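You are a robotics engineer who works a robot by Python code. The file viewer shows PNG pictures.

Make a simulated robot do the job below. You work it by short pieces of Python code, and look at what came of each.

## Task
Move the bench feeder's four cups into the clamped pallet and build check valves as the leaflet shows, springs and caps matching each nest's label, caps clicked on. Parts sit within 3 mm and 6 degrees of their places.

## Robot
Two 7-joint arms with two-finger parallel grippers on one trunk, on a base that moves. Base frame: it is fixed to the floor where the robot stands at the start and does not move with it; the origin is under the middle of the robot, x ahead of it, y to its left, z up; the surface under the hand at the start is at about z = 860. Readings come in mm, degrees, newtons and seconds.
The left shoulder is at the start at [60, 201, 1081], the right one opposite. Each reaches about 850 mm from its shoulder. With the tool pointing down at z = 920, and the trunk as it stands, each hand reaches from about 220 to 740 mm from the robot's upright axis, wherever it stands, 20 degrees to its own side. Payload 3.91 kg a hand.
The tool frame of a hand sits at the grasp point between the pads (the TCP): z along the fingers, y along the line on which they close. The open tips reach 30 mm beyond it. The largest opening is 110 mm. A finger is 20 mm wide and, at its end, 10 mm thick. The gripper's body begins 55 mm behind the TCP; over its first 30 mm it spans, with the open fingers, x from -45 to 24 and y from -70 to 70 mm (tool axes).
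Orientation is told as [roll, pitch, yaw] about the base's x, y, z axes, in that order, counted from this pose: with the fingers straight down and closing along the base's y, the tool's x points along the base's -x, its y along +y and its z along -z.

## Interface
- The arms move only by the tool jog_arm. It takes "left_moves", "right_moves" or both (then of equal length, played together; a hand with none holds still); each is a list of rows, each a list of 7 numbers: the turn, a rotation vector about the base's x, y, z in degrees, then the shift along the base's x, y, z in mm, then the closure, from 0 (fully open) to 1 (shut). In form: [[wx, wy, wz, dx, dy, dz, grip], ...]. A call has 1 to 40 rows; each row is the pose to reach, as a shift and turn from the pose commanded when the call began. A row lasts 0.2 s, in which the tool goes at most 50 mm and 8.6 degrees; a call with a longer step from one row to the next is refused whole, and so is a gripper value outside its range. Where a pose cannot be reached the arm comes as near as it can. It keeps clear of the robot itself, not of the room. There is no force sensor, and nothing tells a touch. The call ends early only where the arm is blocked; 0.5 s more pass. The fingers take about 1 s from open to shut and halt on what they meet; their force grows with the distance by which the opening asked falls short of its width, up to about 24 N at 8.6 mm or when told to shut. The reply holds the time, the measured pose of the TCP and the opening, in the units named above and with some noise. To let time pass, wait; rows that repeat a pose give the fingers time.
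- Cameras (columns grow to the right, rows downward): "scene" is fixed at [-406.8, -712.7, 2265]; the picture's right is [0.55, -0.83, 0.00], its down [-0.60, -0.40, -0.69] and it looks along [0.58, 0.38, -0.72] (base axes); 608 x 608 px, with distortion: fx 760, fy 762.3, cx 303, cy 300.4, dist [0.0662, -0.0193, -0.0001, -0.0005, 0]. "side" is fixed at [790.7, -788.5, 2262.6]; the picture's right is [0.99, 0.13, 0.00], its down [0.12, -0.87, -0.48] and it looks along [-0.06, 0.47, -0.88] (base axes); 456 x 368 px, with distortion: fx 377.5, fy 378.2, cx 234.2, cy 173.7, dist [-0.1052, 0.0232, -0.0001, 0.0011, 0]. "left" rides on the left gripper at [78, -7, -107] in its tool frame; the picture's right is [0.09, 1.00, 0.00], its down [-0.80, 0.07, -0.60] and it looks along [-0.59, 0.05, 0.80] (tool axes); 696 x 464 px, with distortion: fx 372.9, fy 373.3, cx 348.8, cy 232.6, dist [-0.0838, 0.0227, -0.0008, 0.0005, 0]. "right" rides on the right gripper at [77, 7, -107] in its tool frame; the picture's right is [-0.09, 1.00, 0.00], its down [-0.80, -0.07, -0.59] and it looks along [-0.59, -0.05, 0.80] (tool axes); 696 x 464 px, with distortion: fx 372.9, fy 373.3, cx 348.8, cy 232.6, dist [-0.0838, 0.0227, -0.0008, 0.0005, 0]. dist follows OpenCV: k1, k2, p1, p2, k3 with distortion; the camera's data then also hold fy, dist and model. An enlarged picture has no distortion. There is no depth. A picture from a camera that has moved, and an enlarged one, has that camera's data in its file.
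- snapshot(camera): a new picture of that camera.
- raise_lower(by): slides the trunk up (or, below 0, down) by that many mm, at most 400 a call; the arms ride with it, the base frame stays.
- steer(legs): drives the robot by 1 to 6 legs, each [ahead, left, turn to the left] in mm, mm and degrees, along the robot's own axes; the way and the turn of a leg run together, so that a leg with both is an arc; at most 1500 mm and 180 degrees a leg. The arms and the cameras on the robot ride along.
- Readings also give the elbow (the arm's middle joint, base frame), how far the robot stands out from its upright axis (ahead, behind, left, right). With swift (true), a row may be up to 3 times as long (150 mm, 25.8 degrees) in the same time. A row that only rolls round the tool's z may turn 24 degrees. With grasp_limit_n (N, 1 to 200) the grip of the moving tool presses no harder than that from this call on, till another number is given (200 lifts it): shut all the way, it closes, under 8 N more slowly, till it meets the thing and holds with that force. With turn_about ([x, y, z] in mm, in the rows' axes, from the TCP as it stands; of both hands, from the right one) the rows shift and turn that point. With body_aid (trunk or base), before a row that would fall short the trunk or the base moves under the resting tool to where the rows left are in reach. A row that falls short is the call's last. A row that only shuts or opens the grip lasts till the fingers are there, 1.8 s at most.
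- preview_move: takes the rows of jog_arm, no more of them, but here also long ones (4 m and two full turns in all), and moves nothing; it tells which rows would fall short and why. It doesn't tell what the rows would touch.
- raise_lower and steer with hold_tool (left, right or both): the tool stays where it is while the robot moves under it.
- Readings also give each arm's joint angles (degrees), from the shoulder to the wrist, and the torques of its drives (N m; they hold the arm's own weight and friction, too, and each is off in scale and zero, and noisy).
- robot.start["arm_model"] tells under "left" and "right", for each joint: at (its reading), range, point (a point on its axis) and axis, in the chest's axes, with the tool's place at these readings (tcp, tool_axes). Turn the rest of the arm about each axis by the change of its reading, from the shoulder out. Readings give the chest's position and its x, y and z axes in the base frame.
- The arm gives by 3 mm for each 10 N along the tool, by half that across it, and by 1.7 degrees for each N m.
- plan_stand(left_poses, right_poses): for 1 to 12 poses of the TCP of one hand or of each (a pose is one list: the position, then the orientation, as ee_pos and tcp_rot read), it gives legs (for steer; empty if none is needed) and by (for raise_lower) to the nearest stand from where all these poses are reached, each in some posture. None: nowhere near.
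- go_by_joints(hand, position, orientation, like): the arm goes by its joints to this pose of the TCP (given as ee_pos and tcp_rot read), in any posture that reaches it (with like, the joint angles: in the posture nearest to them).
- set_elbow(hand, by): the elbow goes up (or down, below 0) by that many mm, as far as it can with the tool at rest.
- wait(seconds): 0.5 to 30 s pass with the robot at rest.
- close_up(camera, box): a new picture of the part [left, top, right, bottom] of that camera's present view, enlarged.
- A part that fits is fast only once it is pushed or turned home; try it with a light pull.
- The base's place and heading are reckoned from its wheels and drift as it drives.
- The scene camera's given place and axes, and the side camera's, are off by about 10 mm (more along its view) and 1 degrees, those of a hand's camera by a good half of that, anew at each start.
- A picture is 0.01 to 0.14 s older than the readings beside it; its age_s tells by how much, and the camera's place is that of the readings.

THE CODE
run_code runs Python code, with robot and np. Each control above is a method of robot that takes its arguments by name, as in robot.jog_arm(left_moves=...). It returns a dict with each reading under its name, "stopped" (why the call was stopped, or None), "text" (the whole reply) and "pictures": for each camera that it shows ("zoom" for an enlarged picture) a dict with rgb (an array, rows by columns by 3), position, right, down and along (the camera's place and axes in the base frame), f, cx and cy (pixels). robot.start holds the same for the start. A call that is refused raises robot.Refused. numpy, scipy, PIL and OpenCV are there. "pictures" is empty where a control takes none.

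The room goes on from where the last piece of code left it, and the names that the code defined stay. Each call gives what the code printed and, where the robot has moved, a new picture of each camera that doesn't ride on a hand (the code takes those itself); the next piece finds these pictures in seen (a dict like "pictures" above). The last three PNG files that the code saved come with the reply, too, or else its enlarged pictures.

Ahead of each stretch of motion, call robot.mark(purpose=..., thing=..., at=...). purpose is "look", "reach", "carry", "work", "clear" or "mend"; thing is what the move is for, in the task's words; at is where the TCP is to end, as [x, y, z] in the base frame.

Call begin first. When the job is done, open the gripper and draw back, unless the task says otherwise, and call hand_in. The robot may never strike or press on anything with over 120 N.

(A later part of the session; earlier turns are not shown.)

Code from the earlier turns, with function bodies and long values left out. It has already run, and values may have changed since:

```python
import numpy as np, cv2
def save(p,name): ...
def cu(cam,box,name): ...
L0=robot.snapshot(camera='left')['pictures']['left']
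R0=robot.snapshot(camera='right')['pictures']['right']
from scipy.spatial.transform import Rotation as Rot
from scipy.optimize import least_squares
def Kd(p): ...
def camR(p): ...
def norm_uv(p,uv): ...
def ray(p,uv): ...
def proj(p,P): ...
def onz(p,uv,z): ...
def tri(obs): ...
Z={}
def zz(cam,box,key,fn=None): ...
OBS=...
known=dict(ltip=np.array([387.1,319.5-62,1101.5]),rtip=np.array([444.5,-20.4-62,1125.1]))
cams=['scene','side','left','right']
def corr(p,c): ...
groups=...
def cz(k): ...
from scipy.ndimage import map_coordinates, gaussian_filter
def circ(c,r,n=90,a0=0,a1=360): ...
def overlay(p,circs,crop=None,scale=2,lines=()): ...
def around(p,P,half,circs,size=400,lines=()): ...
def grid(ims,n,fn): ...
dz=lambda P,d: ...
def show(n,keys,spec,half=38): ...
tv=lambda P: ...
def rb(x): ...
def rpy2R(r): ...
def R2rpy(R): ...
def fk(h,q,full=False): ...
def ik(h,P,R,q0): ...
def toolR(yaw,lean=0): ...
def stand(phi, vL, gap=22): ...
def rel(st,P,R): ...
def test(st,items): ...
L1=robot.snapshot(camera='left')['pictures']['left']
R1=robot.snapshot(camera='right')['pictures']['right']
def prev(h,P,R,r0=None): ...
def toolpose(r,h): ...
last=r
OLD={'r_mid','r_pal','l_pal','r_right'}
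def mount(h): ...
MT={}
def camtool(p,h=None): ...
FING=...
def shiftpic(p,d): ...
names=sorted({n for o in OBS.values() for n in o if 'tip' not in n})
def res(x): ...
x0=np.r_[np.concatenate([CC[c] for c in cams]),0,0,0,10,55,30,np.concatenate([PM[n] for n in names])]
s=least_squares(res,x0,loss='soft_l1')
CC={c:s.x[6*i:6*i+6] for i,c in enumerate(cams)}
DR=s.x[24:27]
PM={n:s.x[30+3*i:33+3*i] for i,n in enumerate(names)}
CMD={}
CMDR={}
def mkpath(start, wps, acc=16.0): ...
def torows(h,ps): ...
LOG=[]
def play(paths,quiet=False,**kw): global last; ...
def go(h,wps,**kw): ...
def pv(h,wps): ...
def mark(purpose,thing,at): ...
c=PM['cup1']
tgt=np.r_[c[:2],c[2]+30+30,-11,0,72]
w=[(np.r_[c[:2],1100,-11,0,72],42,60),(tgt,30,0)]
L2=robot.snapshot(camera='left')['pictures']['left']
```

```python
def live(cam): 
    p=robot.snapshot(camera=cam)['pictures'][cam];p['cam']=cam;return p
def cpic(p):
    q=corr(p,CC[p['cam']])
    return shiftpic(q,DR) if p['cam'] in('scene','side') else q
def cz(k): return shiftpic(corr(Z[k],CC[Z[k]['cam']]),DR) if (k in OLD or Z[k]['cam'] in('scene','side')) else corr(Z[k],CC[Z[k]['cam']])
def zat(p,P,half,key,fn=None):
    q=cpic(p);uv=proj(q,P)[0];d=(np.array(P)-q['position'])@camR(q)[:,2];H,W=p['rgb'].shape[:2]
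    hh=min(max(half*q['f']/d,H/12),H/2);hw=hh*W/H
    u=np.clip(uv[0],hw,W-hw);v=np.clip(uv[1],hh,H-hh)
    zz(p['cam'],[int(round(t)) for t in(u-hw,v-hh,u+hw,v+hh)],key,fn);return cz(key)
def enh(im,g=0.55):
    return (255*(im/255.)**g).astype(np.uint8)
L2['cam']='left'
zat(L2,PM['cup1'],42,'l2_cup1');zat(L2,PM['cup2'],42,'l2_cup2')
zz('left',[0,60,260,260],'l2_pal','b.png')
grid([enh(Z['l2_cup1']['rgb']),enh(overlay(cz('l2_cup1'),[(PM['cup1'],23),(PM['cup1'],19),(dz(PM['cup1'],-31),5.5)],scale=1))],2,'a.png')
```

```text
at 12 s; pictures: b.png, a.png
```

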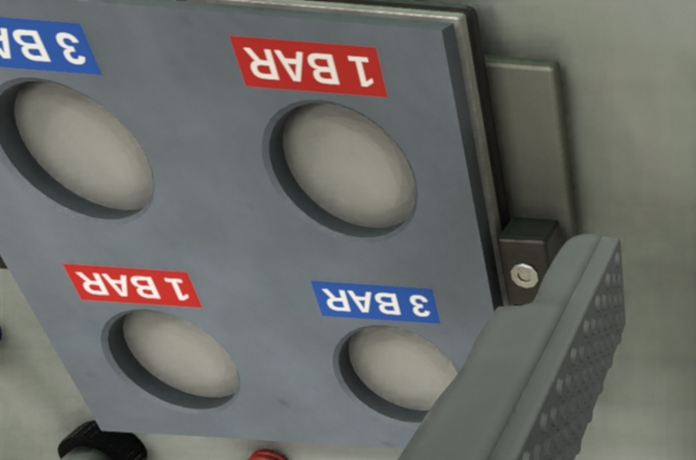

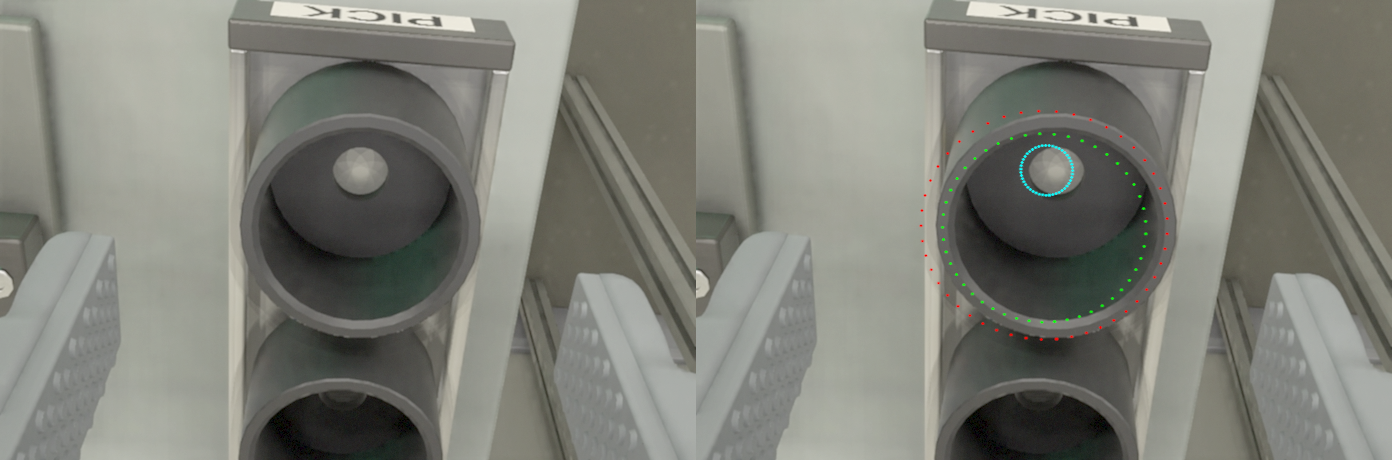

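```python
def prof(p,P3,sig=1.0):
    sh=P3.shape[:-1];uv=proj(p,P3.reshape(-1,3));im=p['rgb'].astype(np.float32)
    im=cv2.GaussianBlur(im,(0,0),sig);H,W=im.shape[:2]
    v=np.stack([map_coordinates(im[...,c],[uv[:,1],uv[:,0]],order=1,mode='nearest') for c in range(3)],-1).reshape(*sh,3)
    ok=((uv[:,0]>1)&(uv[:,0]<W-2)&(uv[:,1]>1)&(uv[:,1]<H-2)).reshape(sh).all(-1)
    return v,ok
def peak(g,ts):
    i=np.clip(g.argmax(1),1,g.shape[1]-2);k=np.arange(len(g));a,b,c=g[k,i-1],g[k,i],g[k,i+1]
    d=np.clip(.5*(a-c)/np.minimum(a-2*b+c,-1e-6),-1,1)
    return ts[i]+d*(ts[1]-ts[0]),b,(g.argmax(1)>0)&(g.argmax(1)<g.shape[1]-1)
CH={'lum':np.array([.33,.34,.33]),'red':np.array([1,-.5,-.5]),'blue':np.array([-.7,-.3,1]),'gold':np.array([.6,.4,-1])}
def fitc(p,c,r,s=1.5,pol=0,ch='lum',arcs=((0,360),),fixr=False,it=3,sig=1.0):
    """circle in the level plane z=c[2]; arcs in degrees, 0 = toward the camera; pol +1: channel rises outward"""
    c=np.array(c,float);a0=np.arctan2(*(np.array(p['position'])-c)[1::-1])
    a=a0+np.radians(np.concatenate([np.arange(x,y,3.) for x,y in arcs]));e=np.c_[np.cos(a),np.sin(a),0*a]
    for k in range(it):
        ss=s if k==0 else min(s,.8);ts=np.linspace(-ss,ss,41)
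        v,ok=prof(p,c+e[:,None]*(r+ts)[None,:,None],sig)
        g=np.gradient(v,ts,axis=1); g=np.linalg.norm(g,axis=2) if pol==0 else pol*(g@CH[ch])
        t,b,ok2=peak(g,ts);ok&=ok2;ok&=b>0.25*np.median(b[ok])
        Q=(c+e*(r+t)[:,None])[ok]
        f=lambda x:np.hypot(*(Q[:,:2]-x[:2]).T)-(r if fixr else x[2])
        so=least_squares(f,np.r_[c[:2],r],loss='cauchy',f_scale=.15);c[:2]=so.x[:2]
        if not fixr:r=so.x[2]
    return dict(c=c,r=r,rms=float(np.median(np.abs(so.fun))),n=int((np.abs(so.fun)<.3).sum()),N=len(a),Q=Q)
def fs(f): return 'c %s r %.2f med %.2f n %d/%d'%(f['c'],f['r'],f['rms'],f['n'],f['N'])
def vis(p,fits,half=None,size=400,g=.7):
    f=fits[0];half=half or f['r']*1.5
    q=dict(p);q['rgb']=enh(p['rgb'],g)
    im=around(q,f['c'],half,[(f['c'],f['r']) for f in fits],size);return im
def fitlabel(p,C,ch,s=2.):
    C=np.array(C,float)
    for k in range(3):
        ls=[];m=C.mean(0)
        for i in range(4):
            A,B=C[i],C[(i+1)%4];d=(B-A)/np.linalg.norm(B-A);n=np.array([d[1],-d[0],0]);n*=np.sign(n@(A-m))
            ss=s if k==0 else .7;ts=np.linspace(-ss,ss,41);base=A+np.linspace(.1,.9,25)[:,None]*(B-A)
            v,ok=prof(p,base[:,None]+n*ts[None,:,None])
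            t,b,ok2=peak(-np.gradient(v@CH[ch],ts,axis=1),ts);ok&=ok2
            if ok.sum()<18 or np.median(b)<15: return None
            x=np.linspace(.1,.9,25)[ok];so=least_squares(lambda w:w[0]+w[1]*x-t[ok],[0,0],loss='cauchy',f_scale=.1)
            if np.percentile(np.abs(so.fun),80)>.25: 
                if k>0: return None
            ls.append((A+n*so.x[0],B+n*(so.x[0]+so.x[1])))
        for i in range(4):
            (a,b),(c,d)=ls[i-1],ls[i];t=np.linalg.solve(np.c_[(b-a)[:2],(c-d)[:2]],(c-a)[:2]);C[i]=a+(b-a)*t[0]
    return C
q=cz('l2_pal');ZP=PM['nestNL'][2]
LAB={'NL':[(231,37),(377,48),(386,97),(246,86)],'FR':[(64,264),(187,272),(202,307),(84,299)],'FL':[(311,281),(432,289),(440,324),(323,316)]}
LAB={k:np.array([onz(q,uv,ZP) for uv in v]) for k,v in LAB.items()}
LAB['NR']=LAB['FR']+LAB['NL']-LAB['FL']
LCH={'NL':'red','FR':'red','FL':'blue','NR':'blue'}
for k in LAB:
    C=fitlabel(q,LAB[k],LCH[k]);print(k,None if C is None else [tv(c)[:2] for c in C])
    if C is not None: LAB[k]=C
ims=[]
for k,n in (('l2_pal','nestNL'),('l2_pal','nestFR'),('l1_a','nestFR'),('l1_b','nestFL')):
    f=fitc(cz(k),PM[n],24.5,s=2,pol=0);print(k,n,fs(f));ims.append(vis(cz(k),[f]))
c0=onz(cz('l2_cup1'),(361,222),PM['cup1'][2])
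f1=fitc(cz('l2_cup1'),c0,22.3,s=1,pol=0);f2=fitc(cz('l2_cup1'),c0,20,s=1,pol=1);print(fs(f1),fs(f2))
ims.append(vis(cz('l2_cup1'),[f1,f2],g=.5))
grid(ims,3,'a.png')
```

```text
NL None
FR None
FL None
NR None
l2_pal nestNL c [601.93 189.43 895.87] r 23.81 med 0.17 n 61/120
l2_pal nestFR c [667.29  87.53 895.83] r 25.06 med 0.30 n 34/120
l1_a nestFR c [667.86  86.5  895.83] r 23.85 med 0.17 n 77/120
l1_b nestFL c [683.53 171.32 895.84] r 23.66 med 0.14 n 75/120
c [597.89 352.02 983.65] r 22.40 med 0.30 n 35/120 c [598.04 352.12 983.65] r 20.25 med 0.18 n 68/120
at 12 s; pictures: a.png
```

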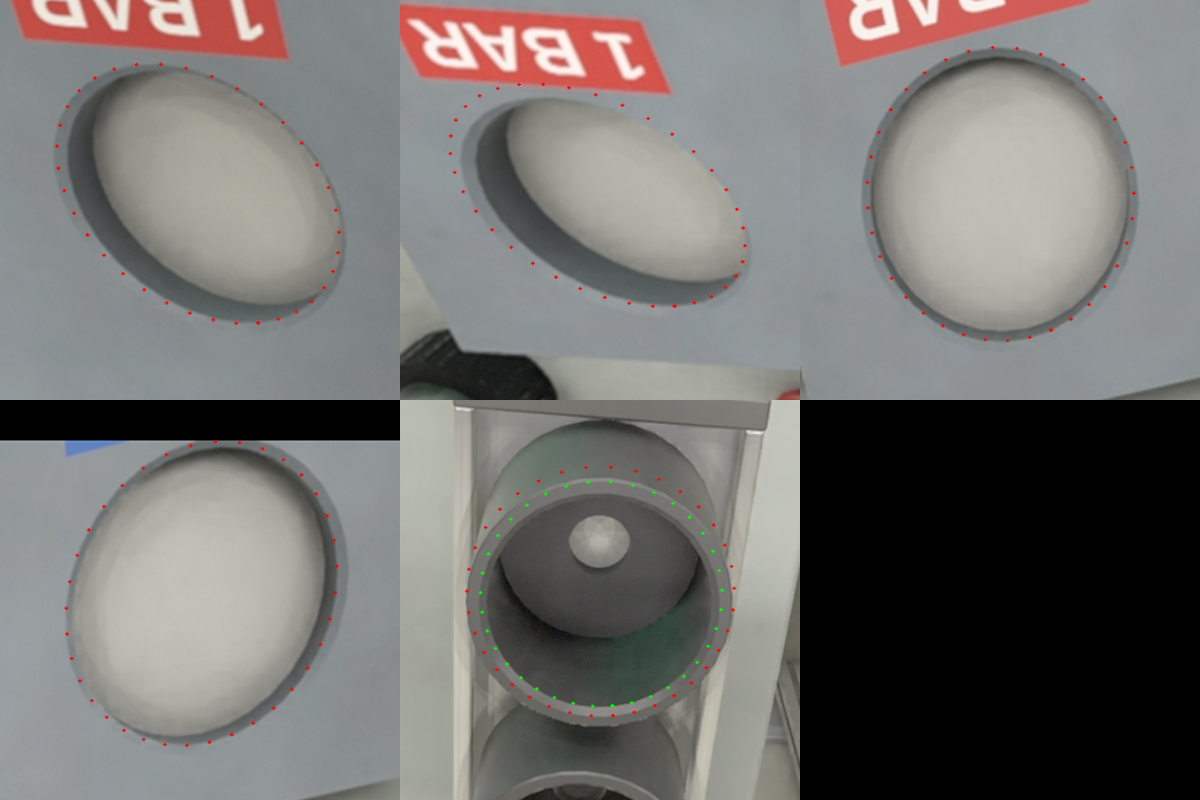

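```python
def ortho(p,c,half,res=.1):
    n=int(round(half/res));t=np.arange(-n,n+1)*res
    X,Y=np.meshgrid(-t,-t,indexing='ij')
    P=np.stack([c[0]+X,c[1]+Y,c[2]+0*X],-1)
    Pc=(P-p['position'])@camR(p);x=Pc[...,0]/Pc[...,2];y=Pc[...,1]/Pc[...,2];K,d=Kd(p);r2=x*x+y*y
    k=1+d[0]*r2+d[1]*r2*r2
    u=K[0,0]*(x*k+2*d[2]*x*y+d[3]*(r2+2*x*x))+K[0,2];v=K[1,1]*(y*k+d[2]*(r2+2*y*y)+2*d[3]*x*y)+K[1,2]
    return cv2.remap(p['rgb'],u.astype(np.float32),v.astype(np.float32),cv2.INTER_CUBIC,borderMode=cv2.BORDER_REPLICATE),n
def ring(p,c,r,s=2.5,dr=.6,pol=0,ch='lum',arcs=((0,360),),res=.1,sig=.18):
    c=np.array(c,float);im,n=ortho(p,c,r+dr+s+1,res)
    f=cv2.GaussianBlur((im/255.)**.6*255,(0,0),sig/res)
    gx=-np.gradient(f,axis=0);gy=-np.gradient(f,axis=1)
    a0=np.arctan2(*(np.array(p['position'])-c)[1::-1])
    a=a0+np.radians(np.concatenate([np.arange(x,y,2.5) for x,y in arcs]));m=int(s/res)
    rs=r+np.arange(-int(dr/res),int(dr/res)+1)*res;S=np.zeros((len(rs),2*m+1,2*m+1))
    for t in a:
        i0=n-r*np.cos(t)/res;j0=n-r*np.sin(t)/res;w=m+int(dr/res)+2
        ia,ja=int(i0)-w,int(j0)-w;sl=(slice(ia,ia+2*w+2),slice(ja,ja+2*w+2))
        g=gx[sl]*np.cos(t)+gy[sl]*np.sin(t)
        g=np.linalg.norm(g,axis=2) if pol==0 else np.maximum(pol*(g@CH[ch]),0)
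        g=np.sqrt(g+.05).astype(np.float32)
        for k,rr in enumerate(rs):
            S[k]+=cv2.getRectSubPix(g,(2*m+1,2*m+1),(float(n-rr*np.sin(t)/res-ja),float(n-rr*np.cos(t)/res-ia)))
    k,i,j=np.unravel_index(S.argmax(),S.shape)
    return dict(c=c+[-(i-m)*res,-(j-m)*res,0],r=rs[k],score=S.max()/len(a),rel=S.max()/np.median(S))
def fs(f): return 'c %s r %.2f score %.2f rel %.2f'%(f['c'],f['r'],f['score'],f['rel'])
def vis(p,fits,half=None,size=400,g=.7):
    f=fits[0];half=half or f['r']*1.4;res=2*half/size
    im,n=ortho(p,f['c'],half,res);im=enh(im,g)[:size,:size].copy()
    cols=[(255,0,0),(0,255,0),(0,255,255),(255,255,0),(255,0,255),(255,128,0)]
    for k,h in enumerate(fits):
        for P in circ(h['c'],h['r'],37):
            o,r=np.array(p['position']),P-p['position'];Q=o+r*(f['c'][2]-o[2])/r[2]
            cv2.circle(im,(int(16*(n-(Q[1]-f['c'][1])/res)),int(16*(n-(Q[0]-f['c'][0])/res))),18,cols[k%6],-1,cv2.LINE_AA,4)
    return im
ims=[]
for k,n in (('l2_pal','nestNL'),('l2_pal','nestFR'),('l1_a','nestFR'),('l1_b','nestFL'),('r_pal','nestNR')):
    f=ring(cz(k),PM[n],24.6,dr=.5,pol=1,arcs=((80,280),));print(k,n,fs(f));ims.append(vis(cz(k),[f]))
f1=ring(cz('l2_cup1'),c0,20,pol=1,dr=1);print(fs(f1))
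ims.append(vis(cz('l2_cup1'),[f1],g=.5))
grid(ims,3,'a.png')
```

```text
l2_pal nestNL c [601.39 190.29 895.87] r 24.10 score 1.42 rel 2.94
l2_pal nestFR c [668.11  89.35 895.83] r 24.10 score 1.60 rel 2.69
l1_a nestFR c [668.11  87.15 895.83] r 24.10 score 1.71 rel 2.36
l1_b nestFL c [682.94 171.84 895.84] r 24.10 score 1.71 rel 2.57
r_pal nestNR c [584.64 100.34 895.81] r 24.10 score 1.61 rel 1.80
c [599.37 351.67 983.65] r 19.00 score 2.14 rel 2.73
at 12 s; pictures: a.png
```

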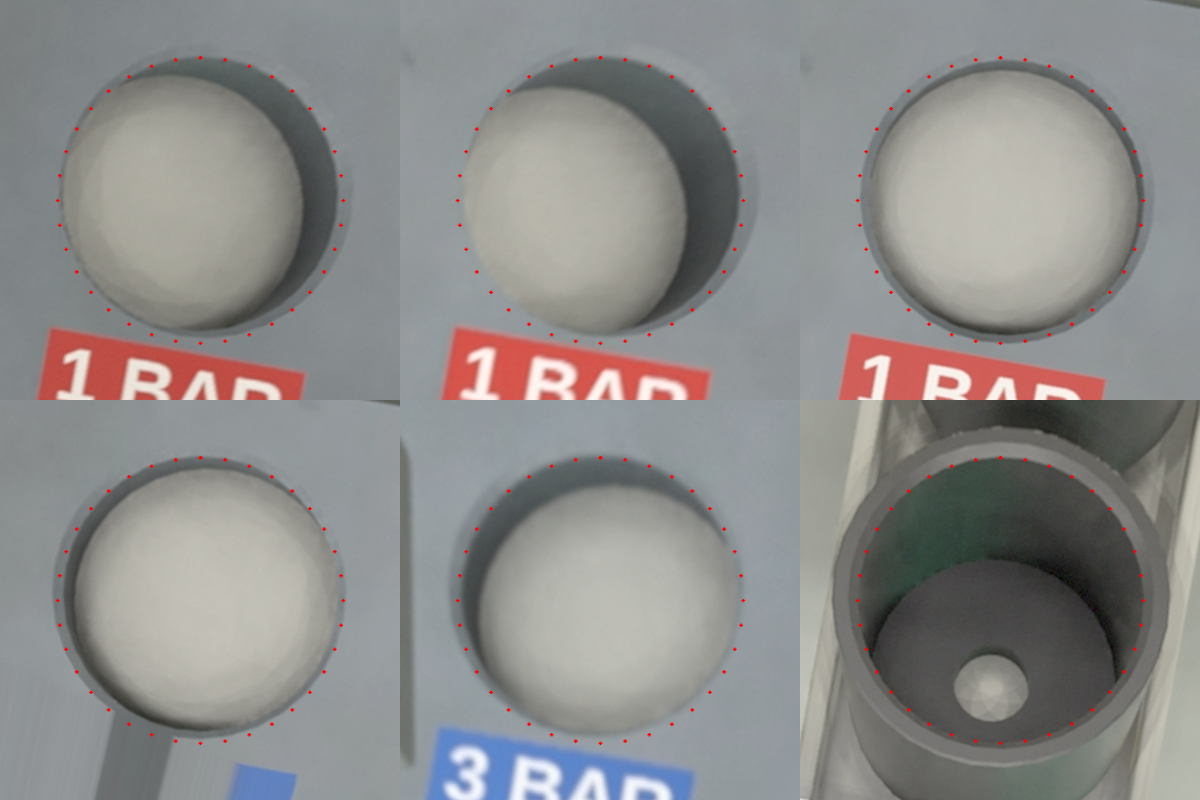

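```python
def fitlabel(p,C,ch,s=2.5,dbg=False):
    C=np.array(C,float);xs=np.linspace(.08,.92,31)
    for k in range(3):
        ls=[];m=C.mean(0)
        for i in range(4):
            A,B=C[i].copy(),C[(i+1)%4].copy();d=(B-A)/np.linalg.norm(B-A);n=np.array([d[1],-d[0],0]);n*=np.sign(n@(A-m))
            ss=s if k==0 else 1.;ts=np.linspace(-ss,ss,51);base=A+xs[:,None]*(B-A)
            v,ok=prof(p,base[:,None]+n*ts[None,:,None])
            g=-np.gradient(v@CH[ch],ts,axis=1)
            if k==0: g=g*np.clip(1+np.gradient(v@CH['lum'],ts,axis=1)*-0.01,0,1)*(1+.15*ts)
            t,b,ok2=peak(g,ts);ok&=ok2
            if dbg: print(k,i,ok.sum(),np.median(b),np.round(t[::4],2))
            if ok.sum()<18 or np.median(b)<10: return None
            x=xs[ok];so=least_squares(lambda w:w[0]+w[1]*x-t[ok],[np.median(t[ok]),0],loss='cauchy',f_scale=.15)
            if k==2 and np.percentile(np.abs(so.fun),75)>.3: return None
            ls.append((A+n*so.x[0],B+n*(so.x[0]+so.x[1])))
        for i in range(4):
            (a,b),(c,d)=ls[i-1],ls[i];t=np.linalg.solve(np.c_[(b-a)[:2],(c-d)[:2]],(c-a)[:2]);C[i]=a+(b-a)*t[0]
    return C
print(fitlabel(cz('l2_pal'),LAB['NL'],'red',dbg=True))
for k in LAB:
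    C=fitlabel(cz('l2_pal'),LAB[k],LCH[k]);print(k,None if C is None else np.array([tv(c)[:2] for c in C]).ravel())
```

```text
0 0 31 94.3875004555369 [0.66 0.52 0.56 0.58 0.66 0.46 0.48 0.56]
0 1 31 80.20507146154738 [-0.15 -0.09 -0.07 -0.02  0.18  0.22  0.25  0.47]
0 2 31 85.56886354135854 [0.13 0.17 0.26 0.05 0.11 0.16 0.23 0.07]
0 3 31 90.29020961314923 [0.4  0.48 0.39 0.44 0.52 0.59 0.68 0.76]
1 0 31 103.84635925292969 [-0.38 -0.14 -0.06 -0.35 -0.14 -0.02 -0.34 -0.14]
1 1 31 93.93811225891113 [-0.02 -0.26 -0.38 -0.06 -0.3   0.06 -0.02 -0.26]
1 2 31 98.51098060607904 [ 0.02 -0.34 -0.26 -0.18  0.02 -0.34 -0.14 -0.06]
1 3 31 97.89729118347168 [-0.18 -0.26 -0.1  -0.06 -0.06 -0.02 -0.02 -0.02]
2 0 31 103.93581390380893 [-0.26 -0.14  0.1  -0.22  0.02  0.14 -0.18  0.06]
2 1 31 93.96920204162592 [ 0.18 -0.06  0.3   0.22 -0.02 -0.1   0.26  0.02]
2 2 31 98.07944297790516 [ 0.3  -0.1   0.1   0.02  0.26 -0.14  0.1   0.14]
2 3 31 97.87654876709001 [-0.26 -0.18 -0.14  0.04  0.1   0.14  0.14  0.18]
[[557.7  175.12 895.87]
 [565.33 218.45 895.87]
 [580.04 215.46 895.87]
 [572.25 172.65 895.87]]
NL [516.45 273.82 516.06 317.81 531.06 317.56 531.21 274.04]
FR None
FL None
NR None
at 12 s; pictures: none, as the robot has not moved
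```

```python
def fitlabel(p,C,ch,s=2.5):
    C=np.array(C,float);xs=np.linspace(.08,.92,31)
    px=np.linalg.norm(C.mean(0)-p['position'])/p['f']
    for k in range(4):
        ls=[];m=C.mean(0)
        for i in range(4):
            A,B=C[i].copy(),C[(i+1)%4].copy();d=(B-A)/np.linalg.norm(B-A);n=np.array([d[1],-d[0],0]);n*=np.sign(n@(A-m))
            ss=s if k==0 else 1.3;ts=np.linspace(-ss,ss,51);base=A+xs[:,None]*(B-A)
            v,ok=prof(p,base[:,None]+n*ts[None,:,None],.7)
            g=-np.gradient(v@CH[ch],ts,axis=1)
            if k==0:
                g=g*np.clip(1+np.gradient(v@CH['lum'],ts,axis=1)*-0.01,0,1)*(1+.15*ts);t,b,ok2=peak(g,ts);ok&=ok2
            else:
                b=g.max(1);w=np.maximum(g-.35*b[:,None],0);t=(w*ts).sum(1)/(w.sum(1)+1e-6)
            if ok.sum()<18 or np.percentile(b,20)<15: return None
            x=xs[ok];so=least_squares(lambda w:w[0]+w[1]*x-t[ok],[np.median(t[ok]),0],loss='cauchy',f_scale=.15)
            if k==3 and np.percentile(np.abs(so.fun),75)>.25: return None
            ls.append((A+n*so.x[0],B+n*(so.x[0]+so.x[1])))
        for i in range(4):
            (a,b),(c,d)=ls[i-1],ls[i];t=np.linalg.solve(np.c_[(b-a)[:2],(c-d)[:2]],(c-a)[:2]);C[i]=a+(b-a)*t[0]
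    return C
for k in LAB:
    C=fitlabel(cz('l2_pal'),LAB[k],LCH[k]);
    if C is not None: LAB[k]=C
LAB['NR']=LAB['FR']+LAB['NL']-LAB['FL']
for key in ('l2_pal','l1_a','l1_b','l_pal','r_pal','d_pal','s_pal'):
  for k in LAB:
    C=fitlabel(cz(key),LAB[k],LCH[k],3)
    if C is not None:
        print(key,k,np.array([tv(c)[:2] for c in C]).ravel())
        for i in range(4): OBS.setdefault(key,{})['lab%s%d'%(k,i)]=tuple(proj(cz(key),C[i])[0]);PM.setdefault('lab%s%d'%(k,i),C[i])
for k,n in (('l2_pal','nestNL'),('l2_pal','nestFR'),('l2_pal','nestFL'),('l2_pal','nestNR'),('l1_a','nestFR'),('l1_b','nestFL'),('r_pal','nestNR'),('r_pal','nestFR'),('l_pal','nestNL')):
    f=ring(cz(k),dz(PM[n],-1.3),23.5,dr=.4,pol=0);print(k,n,fs(f),tv(f['c']))
```

```text
l2_pal NL [516.36 273.94 516.11 317.69 531.02 317.71 531.26 273.95]
l2_pal FR [600.66 186.01 600.34 229.97 615.31 229.94 615.63 185.98]
l2_pal FL [600.06 273.91 599.73 317.77 614.66 317.75 615.   273.95]
l_pal NL [517.25 272.23 516.98 316.14 532.03 316.16 532.31 272.26]
r_pal NL [515.41 271.92 515.06 315.92 530.15 316.18 530.45 272.24]
r_pal FR [600.44 184.86 600.08 228.86 615.32 229.11 615.69 185.05]
r_pal NR [516.1  183.99 515.75 227.96 530.8  228.14 531.13 184.16]
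d_pal NL [514.43 272.28 514.18 316.49 529.29 316.32 529.56 272.3 ]
d_pal FR [598.46 184.96 598.23 229.02 613.3  228.98 613.5  185.02]
d_pal FL [598.05 272.6  597.78 316.84 612.87 316.64 613.14 272.66]
d_pal NR [514.85 184.67 514.62 228.74 529.75 228.68 529.94 184.69]
l2_pal nestNL c [602.89 189.39 894.57] r 23.20 score 2.46 rel 2.28 [558.28 296.09 894.57]
l2_pal nestFR c [669.81  87.75 894.53] r 23.30 score 2.20 rel 2.08 [642.6  208.34 894.53]
l2_pal nestFL c [685.24 174.14 894.54] r 23.20 score 1.86 rel 1.88 [642.03 296.1  894.54]
l2_pal nestNR c [587.44 103.14 894.51] r 23.20 score 2.08 rel 2.16 [558.81 208.47 894.51]
l1_a nestFR c [668.81  86.05 894.53] r 23.30 score 2.77 rel 1.95 [641.92 206.49 894.53]
l1_b nestFL c [684.34 171.94 894.54] r 23.20 score 2.78 rel 2.10 [641.54 293.77 894.54]
r_pal nestNR c [586.04 100.64 894.51] r 23.70 score 2.01 rel 1.71 [557.89 205.75 894.51]
r_pal nestFR c [669.11  86.25 894.53] r 23.80 score 1.76 rel 1.58 [642.18 206.74 894.53]
l_pal nestNL c [603.69 187.49 894.57] r 23.20 score 2.12 rel 1.90 [559.41 294.37 894.57]
at 12 s; pictures: none, as the robot has not moved
```

```python
import time
SIG={}
for k,o in OBS.items():
    for n in o:
        if n.startswith('lab'): SIG[k,n]=.6
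for k in OBS:
    for n in ('nestNL','nestNR','nestFL','nestFR'):
        if n in OBS[k]: SIG[k,n]=4
def addobs(k,n,P,sig=.8):
    OBS.setdefault(k,{})[n]=tuple(proj(cz(k),P)[0]);SIG[k,n]=sig;PM.setdefault(n,np.array(P))
for k,n in (('l2_pal','NL'),('l2_pal','FR'),('l2_pal','FL'),('l2_pal','NR'),('l1_a','FR'),('l1_b','FL'),('l_pal','NL')):
    f=ring(cz(k),dz(PM['nest'+n],-1.3),23.3,dr=.2,pol=0);addobs(k,'n'+n,f['c'],1.)
addobs('l2_cup1','cup1',ring(cz('l2_cup1'),dz(c0,-1.3),18.9,pol=1,dr=.6)['c']+[0,0,1.3],2.)
OBS['l2_pal']['clampL']=(524,275);OBS['l2_pal']['palFR']=(101,431)
def pj(q,P):
    Pc=(P-q['position'])@np.array([q['right'],q['down'],q['along']]).T
    return Pc[:,:2]/Pc[:,2:]*[q['f'],q.get('fy',q['f'])]+[q['cx'],q['cy']]
def BA(verbose=True):
    global CC,DR,PM,FW
    names=sorted({n for o in OBS.values() for n in o if 'tip' not in n});ix={n:i for i,n in enumerate(names)}
    gs=[[ix[n] for n in g if n in ix] for g in groups+[[n for n in names if n.startswith('lab')]+['nestNL'],['nNL','nNR','nFL','nFR']]]
    gw=[2 if names[g[0]].startswith('cup') else .3 if not names[g[0]].startswith(('lab','nN')) else .1 for g in gs]
    pre=[]
    for k,o in OBS.items():
        ns=[n for n in o if 'tip' not in n]
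        if ns: pre.append((k,np.array(Z[k]['position']),camR(Z[k]),np.array([ix[n] for n in ns]),np.array([o[n] for n in ns]),np.array([[SIG.get((k,n),1.5)] for n in ns]),k in OLD or Z[k]['cam'] in('scene','side'),ns))
    fin=[(k,sg,np.array([a,b]),*camtool(Z[k]),camR(Z[k])) for k,(sg,a,b) in FING.items()]
    def res(x,tag=None):
        C={c:(Rot.from_rotvec(np.radians(x[6*i:6*i+3])).as_matrix(),x[6*i+3:6*i+6]) for i,c in enumerate(cams)};d=x[24:27];fw=x[27:30]
        Rz=Rot.from_euler('z',d[2],degrees=True).as_matrix();P=x[30:].reshape(-1,3);r=[]
        for k,t,R,ii,uv,sg,old,ns in pre:
            z=Z[k];dR,dt=C[z['cam']];t=t+R@dt;R=R@dR
            if old: t=Rz@(t-[200,0,0])+[200+d[0],d[1],0];R=Rz@R
            Pc=(P[ii]-t)@R;e=(Pc[:,:2]/Pc[:,2:]*z['f']+[z['cx'],z['cy']]-uv)/sg;r.append(e.ravel())
            if tag is not None: tag+=[(round(float(np.hypot(*a)),1),k,n) for a,n in zip(e,ns)]
        for k,sg,uv,Pt,Rt,R in fin:
            z=Z[k];dR,dt=C[z['cam']];Pc=(Pt+np.array([[fw[0],sg*fw[1],fw[2]],[-fw[0],sg*fw[1],fw[2]]])@Rt.T-z['position']-R@dt)@R@dR
            r.append(((Pc[:,:2]/Pc[:,2:]*z['f']+[z['cx'],z['cy']]-uv)/1.5).ravel())
        r.append(x[:24]/np.r_[np.tile([.7,.7,.7,8,8,14],2),np.tile([.5,.5,.5,5,5,6],2)])
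        r+=[d/[5,5,1],(fw-[10,55.2,30])/[.5,.4,.4]]
        for g,w in zip(gs,gw): r.append((P[g,2]-P[g,2].mean())/w)
        return np.concatenate(r)
    x0=np.r_[np.concatenate([CC[c] for c in cams]),DR,FW,np.concatenate([PM[n] for n in names])]
    s=least_squares(res,x0,loss='soft_l1',max_nfev=25,x_scale='jac')
    CC={c:s.x[6*i:6*i+6] for i,c in enumerate(cams)};DR=s.x[24:27];FW=s.x[27:30]
    for i,n in enumerate(names): PM[n]=s.x[30+3*i:33+3*i]
    tag=[];res(s.x,tag);sd=np.sqrt(np.diag(np.linalg.inv(s.jac.T@s.jac)))
    print('cost %.1f n %d'%(s.cost,len(s.fun)),DR,FW,sorted(tag)[::-1][:5]);print('left',CC['left'],sd[12:18]);print('right',CC['right'],sd[18:24])
FW=np.array([9.6,55.2,30])
t0=time.time();BA();print(time.time()-t0)
for n in ['cup1','cup2','cup3','cup4','nNL','nNR','nFL','nFR','nestNL','seat1','popA']: print(n,PM[n],tv(PM[n]))
f=ring(cz('l2_cup1'),dz(PM['cup1'],-1.3),18.9,pol=1,dr=.8);print(fs(f))
f=ring(cz('l2_cup2'),dz(PM['cup2'],-1.3),18.9,pol=1,dr=.8);print(fs(f))
```

```text
cost 44.9 n 418 [2.57 0.52 0.37] [ 9.59 55.53 30.  ] [(2.6, 'l1_a', 'redsprA'), (2.1, 'r1_b', 'bpin'), (2.1, 'r1_b', 'bcoil'), (1.9, 'r1_b', 'kcoil'), (1.9, 'l_pal', 'popA')]
left [ 0.4  -0.31  0.22  3.5   2.73 -4.79] [0.14 0.09 0.05 0.34 0.57 1.58]
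right [-0.46 -0.67 -0.05 -5.79 -4.53  3.33] [0.14 0.08 0.07 0.3  0.49 1.52]
6.266193866729736
cup1 [600.34 351.67 982.46] [526.2  455.18 982.46]
cup2 [655.4  341.27 982.25] [582.23 455.   982.25]
cup3 [709.35 330.33 983.26] [637.27 454.06 983.26]
cup4 [764.56 320.29 982.65] [693.38 454.25 982.65]
nNL [601.73 188.93 893.64] [557.22 295.43 893.64]
nNR [585.73 102.53 893.64] [557.24 207.55 893.64]
nFL [683.99 173.51 893.63] [640.92 295.26 893.63]
nFR [668.    87.14 893.64] [640.93 207.42 893.64]
nestNL [599.99 189.28 895.65] [555.45 295.45 895.65]
seat1 [887.52  54.34 878.27] [862.76 215.16 878.27]
popA [591.26  -1.64 890.43] [581.66 106.14 890.43]
c [600.34 351.67 981.16] r 19.30 score 2.14 rel 2.80
c [655.4  341.47 980.95] r 19.30 score 2.63 rel 3.30
at 12 s; pictures: none, as the robot has not moved
```

```python
def terr(h,p=None):
    p=p or live(h);Pt,Rt=camtool(p,h)
    return Pt-CMD[h][:3],Rot.from_matrix(Rt@CMDR[h].T).as_rotvec(degrees=True)
def grip(h,op,**kw):
    p=CMD[h].copy();p[5]=op;return play({h:p[None]},**kw)
e,er=terr('left');print(e,er)
c=PM['cup1'];tgt=np.r_[np.r_[c[:2],c[2]+12]-e,-11,0,62]
mark('reach','first cup on the feeder',tgt)
go('left',[(tgt,20,0)])
print(terr('left'))
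grip('left',0,grasp_limit_n=18)
p=live('left');print(terr('left',p))
q=zat(p,c,40,'l3_cup')
f=ring(q,dz(c,-1.3),19.3,pol=1,dr=.8);print(fs(f),camtool(p)[0])
grid([vis(q,[f],g=.5,size=464),p['rgb'][:,116:580]],2,'a.png')
```

```text
[-0.41 -0.07 -0.54] [-0.22 -0.05  0.31]
left 4 rows t 12.8 cmd [600.75 351.74 995.01 -11.     0.    62.  ] err [-2.25  0.16 -0.61] [-0.12 -0.08  0.1 ] open 62.2 q [ 24.  -1. -40. 113. -12.  50. -41.] chest z 1080.9
(array([-1.52,  1.07, -0.53]), array([ 0.1 , -0.21,  0.25]))
left 1 rows t 14.1 cmd [600.75 351.74 995.01 -11.     0.     0.  ] err [-2.05  0.16 -0.61] [0.  0.  0.1] open 45.0 q [ 24.  -1. -40. 113. -12.  50. -40.] chest z 1080.9
(array([-1.27,  1.05, -0.55]), array([ 0.2 , -0.13,  0.25]))
c [601.04 352.67 981.16] r 19.50 score 2.23 rel 3.05 [599.48 352.79 994.45]
at 14 s; pictures: scene, side, a.png
```

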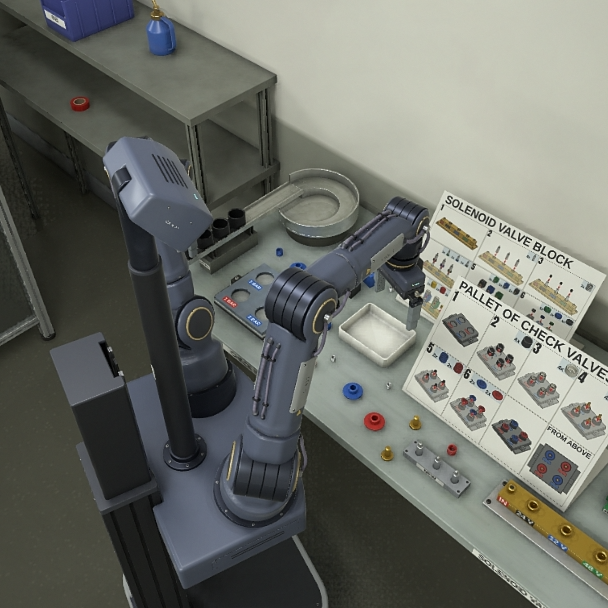

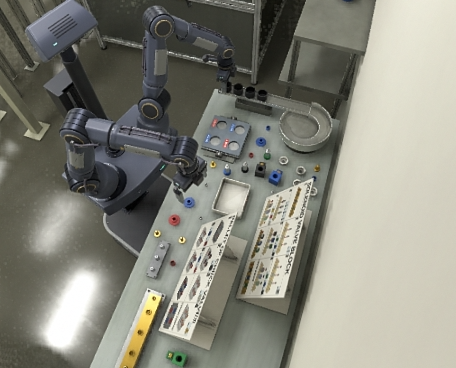

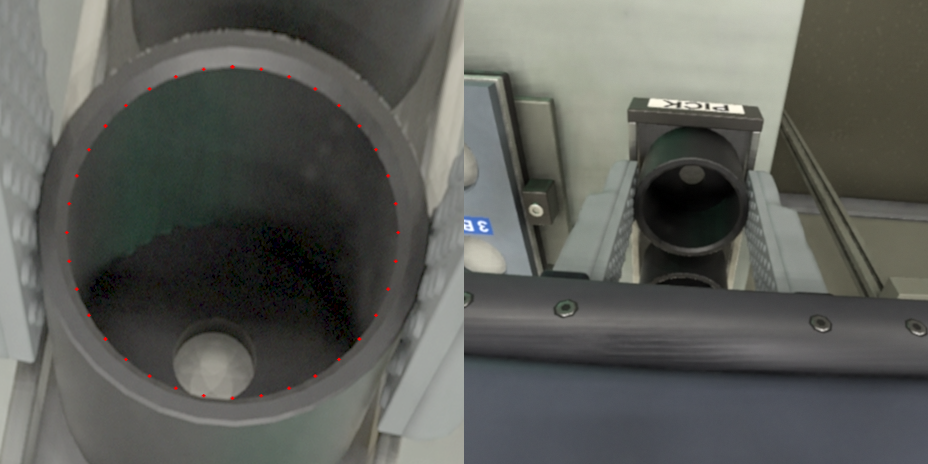

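```python
Pt,Rt=camtool(p);HELD={'left':Rt.T@(f['c']-Pt)};print(HELD)
n=PM['nFL'];tgt=np.r_[n[:2]-[1.5,0],957,-11,0,0]
w=[(CMD['left']+[0,0,55,0,0,0],25,30),(np.r_[tgt[:2],1040,-11,0,0],42,60),(tgt,25,0)]
mark('carry','first cup to the far-left nest',np.r_[n[:2],933])
go('left',w)
p=live('left');print(terr('left',p));save(p,'b.png')
zz('left',[150,0,450,200],'l4_a','a.png')
```

```text
{'left': array([-1.53,  0.12, 13.29])}
left 11 rows t 16.8 cmd [682.49 173.51 957.   -11.     0.     0.  ] err [-1.59  0.19  0.1 ] [-0.1   0.02  0.1 ] open 45.0 q [ 13.  12. -19. 115. -19.  44.  -1.] chest z 1080.9
(array([-2.82,  1.95,  0.19]), array([ 0.11, -0.  ,  0.42]))
at 17 s; pictures: scene, side, b.png, a.png
```

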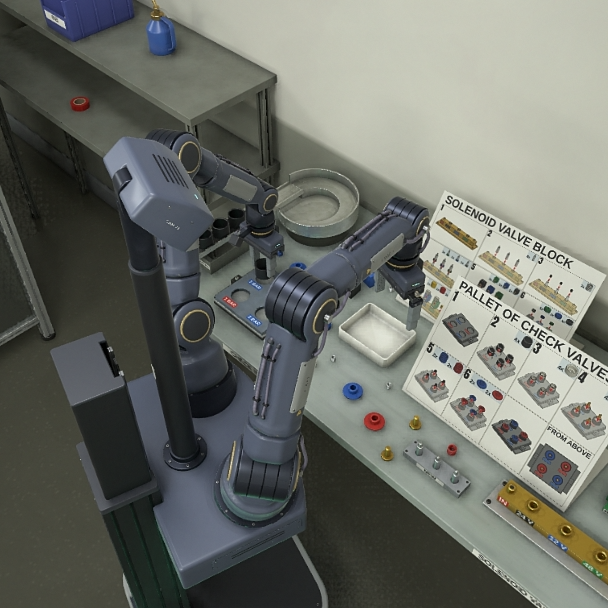

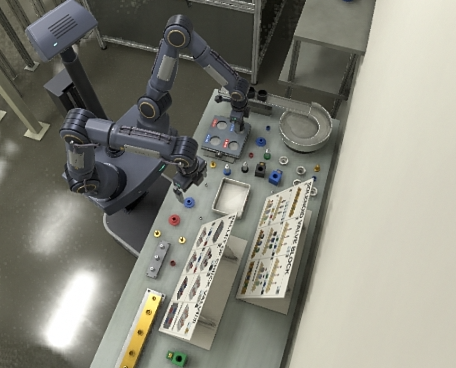

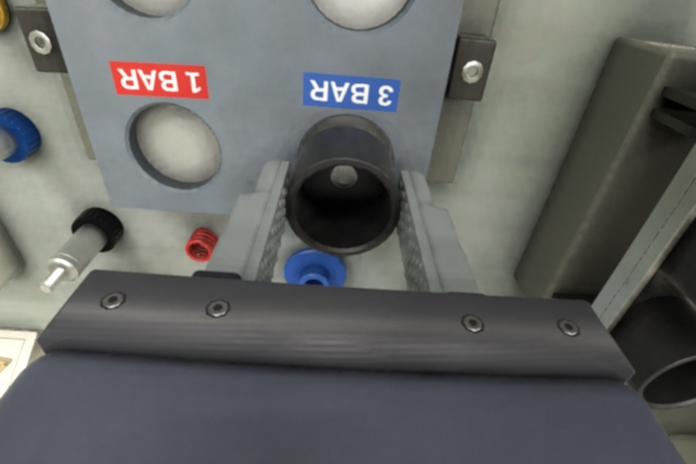

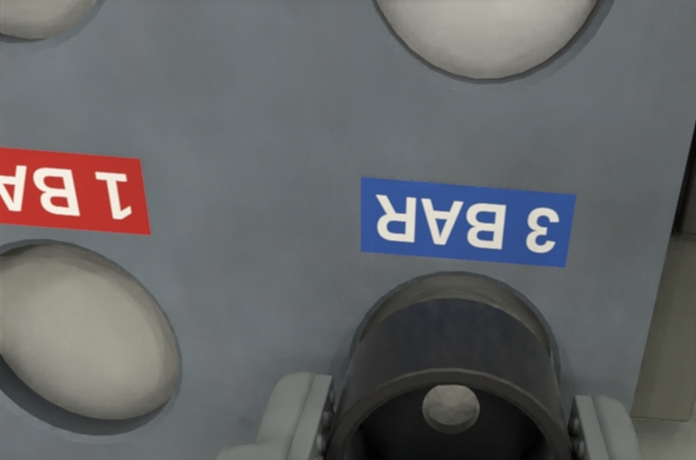

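```python
STOP={}
def mkstop(i,h,p,ee,cmd=None,old=False):
    c=camtool(p,h);STOP[i]=dict(h=h,ee=ee,cam=c,cmd=cmd,old=old,P=(ee[0]*2+c[0])/3,R=Rot.from_matrix([ee[1],ee[1],c[1]]).mean().as_matrix())
def logee(l): 
    R=toolR(*l[1][3:5]);return (l[1][:3]+l[2],Rot.from_rotvec(l[3],degrees=True).as_matrix()@R),(l[1][:3],R)
mkstop('l0','left',L0,toolpose(robot.start,'left'),old=True);mkstop('r0','right',R0,toolpose(robot.start,'right'),old=True)
mkstop('l1','left',L1,(np.array([686.1,80.6,1132.9]),rpy2R([-.1,.2,-27.8])));mkstop('r1','right',R1,(np.array([578.6,-245.2,1155.9]),rpy2R([-.1,0,-27.8])))
mkstop('l2','left',L2,*logee(LOG[0]));mkstop('l3','left',Z['l3_cup'],*logee(LOG[2]));mkstop('l4','left',p,*logee(LOG[3]))
for k in Z:
    if Z[k]['cam'] in('left','right'): Z[k]['stop']={'l':'l0','r':'r0'}.get(k.split('_')[0],k.split('_')[0])
CUR={'left':'l4','right':'r1'};RAW={'left':p}
def campose(h,P,R):
    Rm,tm=MT[h];c=CC[h];return P+R@(tm+Rm@c[3:]),R@Rm@Rot.from_rotvec(np.radians(c[:3])).as_matrix()
def cpic(p):
    if p['cam'] in('scene','side'): return shiftpic(corr(p,CC[p['cam']]),DR)
    s=STOP[p['stop']];q=dict(p);t,R=campose(p['cam'],s['P'],s['R']);q['position']=t;q['right'],q['down'],q['along']=R.T
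    return shiftpic(q,DR) if s['old'] else q
def cz(k): return cpic(Z[k])
def zz(cam,box,key,fn=None):
    z=robot.close_up(camera=cam,box=box)['pictures']['zoom']; z['cam']=cam; Z[key]=z
    if cam in CUR: z['stop']=CUR[cam]
    if fn: save(z,fn)
    return z
p['stop']='l4'
NS=[10]
def look(h):
    p=live(h);NS[0]+=1;i=h[0]+str(NS[0]);mkstop(i,h,p,toolpose(last,h),(CMD[h][:3].copy(),CMDR[h].copy()));CUR[h]=i;p['stop']=i;RAW[h]=p;return p
def labC(k): return np.array([PM['lab%s%d'%(k,i)] for i in range(4)])
def labels(h,which=('NL','NR','FL','FR'),skip=()):
    p=RAW[h];got=[]
    for k in which:
        if k in skip: continue
        C=labC(k);uv=proj(cpic(p),C)
        if (uv[:,0]<3).any() or (uv[:,0]>692).any() or (uv[:,1]<3).any() or (uv[:,1]>285).any(): continue
        key=CUR[h]+'_lab'+k;q=zat(p,C.mean(0),24,key);C2=fitlabel(q,C,LCH[k],3.)
        if C2 is None or abs(np.linalg.norm(C2[1]-C2[0])-44)>1 or abs(np.linalg.norm(C2[2]-C2[1])-15)>.7 or abs(np.linalg.norm(C2[3]-C2[2])-44)>1 or abs(np.linalg.norm(C2[0]-C2[3])-15)>.7: continue
        for i in range(4): addobs(key,'lab%s%d'%(k,i),C2[i],.8)
        got.append((k,np.round((C2-C).mean(0)[:2],2)))
    return got
rv=lambda R: np.degrees(cv2.Rodrigues(R)[0].ravel())
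rm=lambda w: cv2.Rodrigues(np.radians(np.array(w,float)))[0]
SE=dict(ee=(.6,.1),cam=(1.,.15))
from scipy.sparse import lil_matrix
def BA(show=True):
    global CC,DR,FW
    names=sorted({n for o in OBS.values() for n in o if 'tip' not in n});ix={n:i for i,n in enumerate(names)}
    sts=sorted({Z[k]['stop'] for k in OBS if 'stop' in Z[k]});si={s:i for i,s in enumerate(sts)};o0=30+6*len(sts)
    x=np.r_[np.concatenate([CC[c] for c in cams]),DR,FW,np.concatenate([np.r_[rv(STOP[s]['R']@STOP[s]['ee'][1].T),STOP[s]['P']] for s in sts]),np.concatenate([PM[n] for n in names])]
    B=[]  # blocks: (indices, function, tag)
    ar=lambda a,n:list(range(a,a+n))
    for k,o in OBS.items():
        ns=[n for n in o if 'tip' not in n]
        if not ns: continue
        z=Z[k];uv=np.array([o[n] for n in ns]);sg=np.array([[SIG.get((k,n),1.5)] for n in ns]);st=STOP.get(z.get('stop'))
        idx=ar(6*cams.index(z['cam']),6)+ar(24,3)+(ar(30+6*si[z['stop']],6) if st else [])+[j for n in ns for j in ar(o0+3*ix[n],3)]
        def f(y,z=z,uv=uv,sg=sg,st=st,R0=camR(z)):
            if st:
                Rt=rm(y[9:12])@st['ee'][1];Rm,tm=MT[z['cam']];t=y[12:15]+Rt@tm;R=Rt@Rm;P=y[15:]
            else: t=z['position'];R=R0;P=y[9:]
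            t=t+R@y[3:6];R=R@rm(y[:3])
            if not st or st['old']:
                Rz=rm([0,0,y[8]]);t=Rz@(t-[200,0,0])+[200+y[6],y[7],0];R=Rz@R
            Pc=(P.reshape(-1,3)-t)@R;return ((Pc[:,:2]/Pc[:,2:]*z['f']+[z['cx'],z['cy']]-uv)/sg).ravel()
        B.append((idx,f,(k,ns)))
    for k,(sg,a,b) in FING.items():
        z=Z[k]
        def f(y,z=z,sg=sg,uv=np.array([a,b])):
            Rm,tm=MT[z['cam']];Pc=(np.array([[y[6],sg*y[7],y[8]],[-y[6],sg*y[7],y[8]]])-tm-Rm@y[3:6])@Rm@rm(y[:3])
            return ((Pc[:,:2]/Pc[:,2:]*z['f']+[z['cx'],z['cy']]-uv)/1.5).ravel()
        B.append((ar(6*cams.index(z['cam']),6)+ar(27,3),f,(k,['a','b'])))
    for s in sts:
        def f(y,st=STOP[s]):
            R=rm(y[:3])@st['ee'][1]
            return np.r_[y[:3]/SE['ee'][1],(y[3:]-st['ee'][0])/SE['ee'][0],rv(R@st['cam'][1].T)/SE['cam'][1],(y[3:]-st['cam'][0])/SE['cam'][0]]
        B.append((ar(30+6*si[s],6),f,None))
    B.append((ar(0,30),lambda y:(y-np.r_[np.zeros(27),10,55.2,30])/np.r_[np.tile([.7,.7,.7,8,8,14],2),np.tile([.5,.5,.5,5,5,6],2),5,5,1,.5,.4,.4],None))
    for g,w in [(g,2 if g[0]=='cup1' else .3) for g in groups]+[([n for n in names if n.startswith('lab')]+['nestNL'],.05),(['nNL','nNR','nFL','nFR'],.1)]:
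        g=[n for n in g if n in ix];B.append(([o0+3*ix[n]+2 for n in g],lambda y,w=w:(y-y.mean())/w,None))
    for it in range(7):
        H=np.eye(len(x))*1e-5;gr=np.zeros(len(x));cost=0;tag=[];nr=0
        for idx,f,tg in B:
            y=x[idx];r=f(y);J=np.array([(f(y+1e-3*e)-r)/1e-3 for e in np.eye(len(y))]).T
            w=1/(1+(r/2.5)**2) if tg else np.ones(len(r))
            H[np.ix_(idx,idx)]+=J.T@(J*w[:,None]);gr[idx]+=J.T@(w*r);cost+=(w*r*r).sum();nr+=len(r)
            if tg: tag+=[(round(float(np.hypot(*a)),1),tg[0],n) for a,n in zip(r.reshape(-1,2),tg[1])]
        dx=-np.linalg.solve(H,gr);x=x+dx
        if np.abs(dx).max()<.02: break
    sd=np.sqrt(np.diag(np.linalg.inv(H)))
    CC={c:x[6*i:6*i+6] for i,c in enumerate(cams)};DR=x[24:27];FW=x[27:30]
    for s in sts:
        y=x[30+6*si[s]:][:6];STOP[s]['R']=rm(y[:3])@STOP[s]['ee'][1];STOP[s]['P']=y[3:]
    for n in names: PM[n]=x[o0+3*ix[n]:][:3]
    if show:
        print('chi2 %.0f dof %d'%(cost,nr-len(x)),DR,FW,sorted(tag)[::-1][:4]);print('left',CC['left'],sd[12:18]);print('right',CC['right'],sd[18:24])
def stoperr(ids=None):
    for s in ids or STOP:
        st=STOP[s];print(s,*[' %s %s %s'%(k,st[k][0]-st['P'],rv(st[k][1]@st['R'].T)) for k in('ee','cam','cmd') if st[k]])
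print(labels('left'))
for n in('FR',):
    q=zat(p,PM['n'+n],32,'l4_n'+n);f=ring(q,PM['n'+n],23.3,dr=.2);print(fs(f));addobs('l4_n'+n,'n'+n,f['c'],2)
BA();stoperr()
for n in ['nNL','nNR','nFL','nFR','nestNL']: print(n,PM[n],tv(PM[n]))
```

```text
[('FL', array([0.05, 0.63])), ('FR', array([-0.29,  0.67]))]
c [667.9   87.84 893.64] r 23.40 score 2.76 rel 2.23
chi2 97 dof 283 [ 0.9  -0.39  0.42] [ 9.57 55.26 29.99] [(2.3, 'l1_a', 'redsprA'), (1.7, 'd_pal', 'palFR'), (1.5, 'r_pal', 'bluecapB'), (1.5, 'r1_b', 'bcoil')]
left [ 0.35  0.   -0.06  2.61  2.47 -3.88] [0.13 0.1  0.07 0.35 0.47 1.15]
right [-0.58 -0.55 -0.13 -6.1  -4.9   3.95] [0.14 0.11 0.07 0.35 0.46 1.1 ]
l0  ee [ 0.27 -0.15  0.06] [ 0.05 -0.04  0.04]  cam [ 0.35  0.81 -0.32] [0.04 0.02 0.  ]
r0  ee [ 0.13 -0.43 -0.28] [-0.04  0.05  0.04]  cam [-1.46  0.95  0.66] [-0.06  0.01 -0.01]
l1  ee [ 0.32 -0.56  0.58] [-0.05  0.04  0.03]  cam [-0.71 -0.02 -0.53] [-0.06 -0.02  0.06]
r1  ee [0.62 0.27 0.17] [ 0.04 -0.06 -0.04]  cam [-0.54  0.23  0.12] [ 0.08 -0.03  0.  ]
l2  ee [-0.9   0.18 -0.16] [ 0.02  0.04 -0.11]  cam [ 1.24 -0.53 -0.86] [-0.01 -0.05  0.11]  cmd [ 1.66 -0.45 -0.31] [ 0.22  0.01 -0.21]
l3  ee [-0.26 -0.3  -0.02] [-0.07  0.04 -0.05]  cam [0.52 0.6  0.04] [ 0.13 -0.09  0.1 ]  cmd [ 1.79 -0.46  0.59] [-0.07  0.04 -0.15]
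l4  ee [ 0.32 -0.3  -0.06] [-0.05  0.01 -0.14]  cam [-0.92  1.46  0.03] [ 0.15 -0.02  0.19]  cmd [ 1.91 -0.49 -0.16] [ 0.04 -0.01 -0.24]
nNL [602.06 188.81 892.4 ] [557.57 295.36 892.4 ]
nNR [586.47 102.1  892.4 ] [558.04 207.26 892.4 ]
nFL [684.89 173.84 892.4 ] [641.74 295.74 892.4 ]
nFR [669.3   87.12 892.4 ] [642.22 207.64 892.4 ]
nestNL [600.4  189.07 894.24] [555.89 295.31 894.24]
at 17 s; pictures: 121_zoom.png, 122_zoom.png, 123_zoom.png
```

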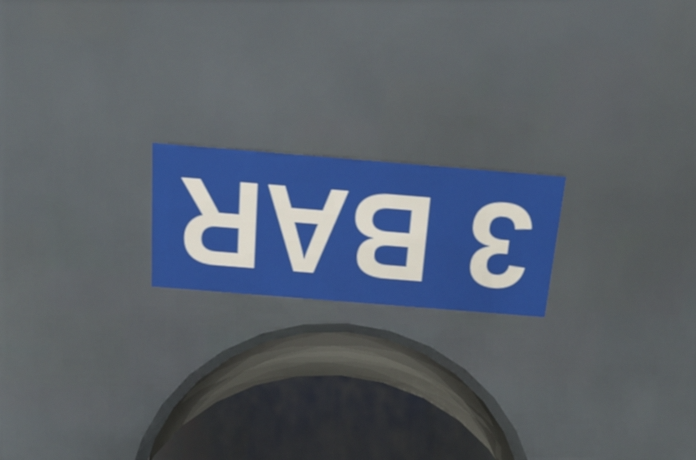

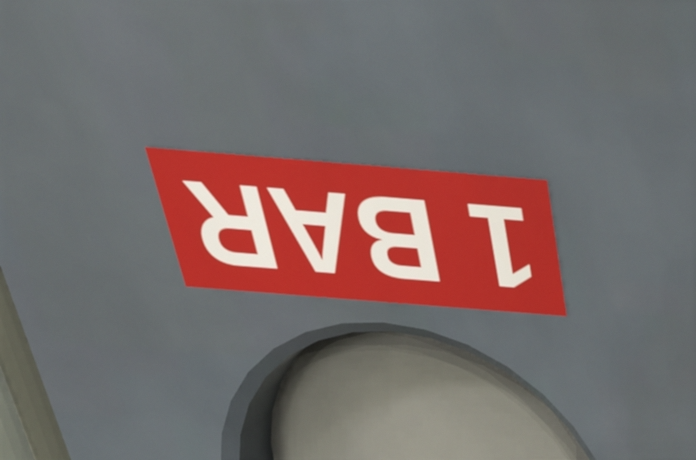

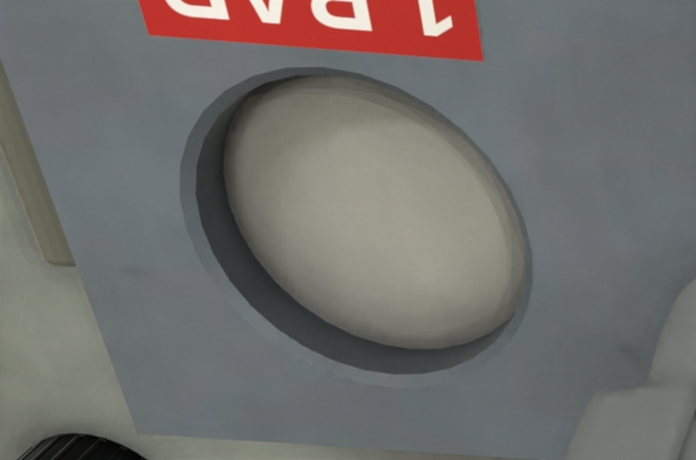

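```python
for k in('l2_cup1','l3_cup'):
  for d in (-3,-1.5,0):
    f=ring(cz(k),dz(PM['cup1'],d),19.3,pol=1,dr=.8,res=.05);print(k,fs(f),tv(f['c']))
st=STOP['l4'];c=st['P']+st['R']@HELD['left']
q=zat(p,c,36,'l4_cup');f=ring(q,c,19.3,pol=1,dr=.8,res=.05);print(fs(f),st['R'].T@(f['c']-st['P']))
ims=[]
for k,cc in(('l2_cup1',ring(cz('l2_cup1'),dz(PM['cup1'],-1.5),19.3,pol=1)['c']),('l4_cup',f['c'])):
    qq=cz(k);qq['rgb']=enh(qq['rgb'],.55)
    ims.append(around(qq,dz(cc,-12),34,[(cc,19.3),(dz(cc,-34.5),22.5),(dz(cc,.5),22.5),(dz(cc,-29.5),19.3),(dz(cc,-34.5),5)],600))
grid(ims,2,'a.png')
```

```text
l2_cup1 c [600.8  351.94 978.27] r 19.65 score 1.55 rel 2.61 [526.61 455.53 978.27]
l2_cup1 c [600.1  351.99 979.77] r 19.50 score 1.55 rel 2.67 [525.91 455.45 979.77]
l2_cup1 c [599.45 352.09 981.27] r 19.30 score 1.55 rel 2.81 [525.25 455.43 981.27]
l3_cup c [602.15 351.69 978.27] r 19.80 score 1.61 rel 3.02 [527.98 455.53 978.27]
l3_cup c [601.2  351.79 979.77] r 19.55 score 1.62 rel 2.89 [527.03 455.46 979.77]
l3_cup c [600.25 351.94 981.27] r 19.35 score 1.62 rel 2.94 [526.07 455.43 981.27]
c [682.01 173.72 943.86] r 19.35 score 1.48 rel 2.78 [-1.45  0.   13.29]
at 17 s; pictures: a.png
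```

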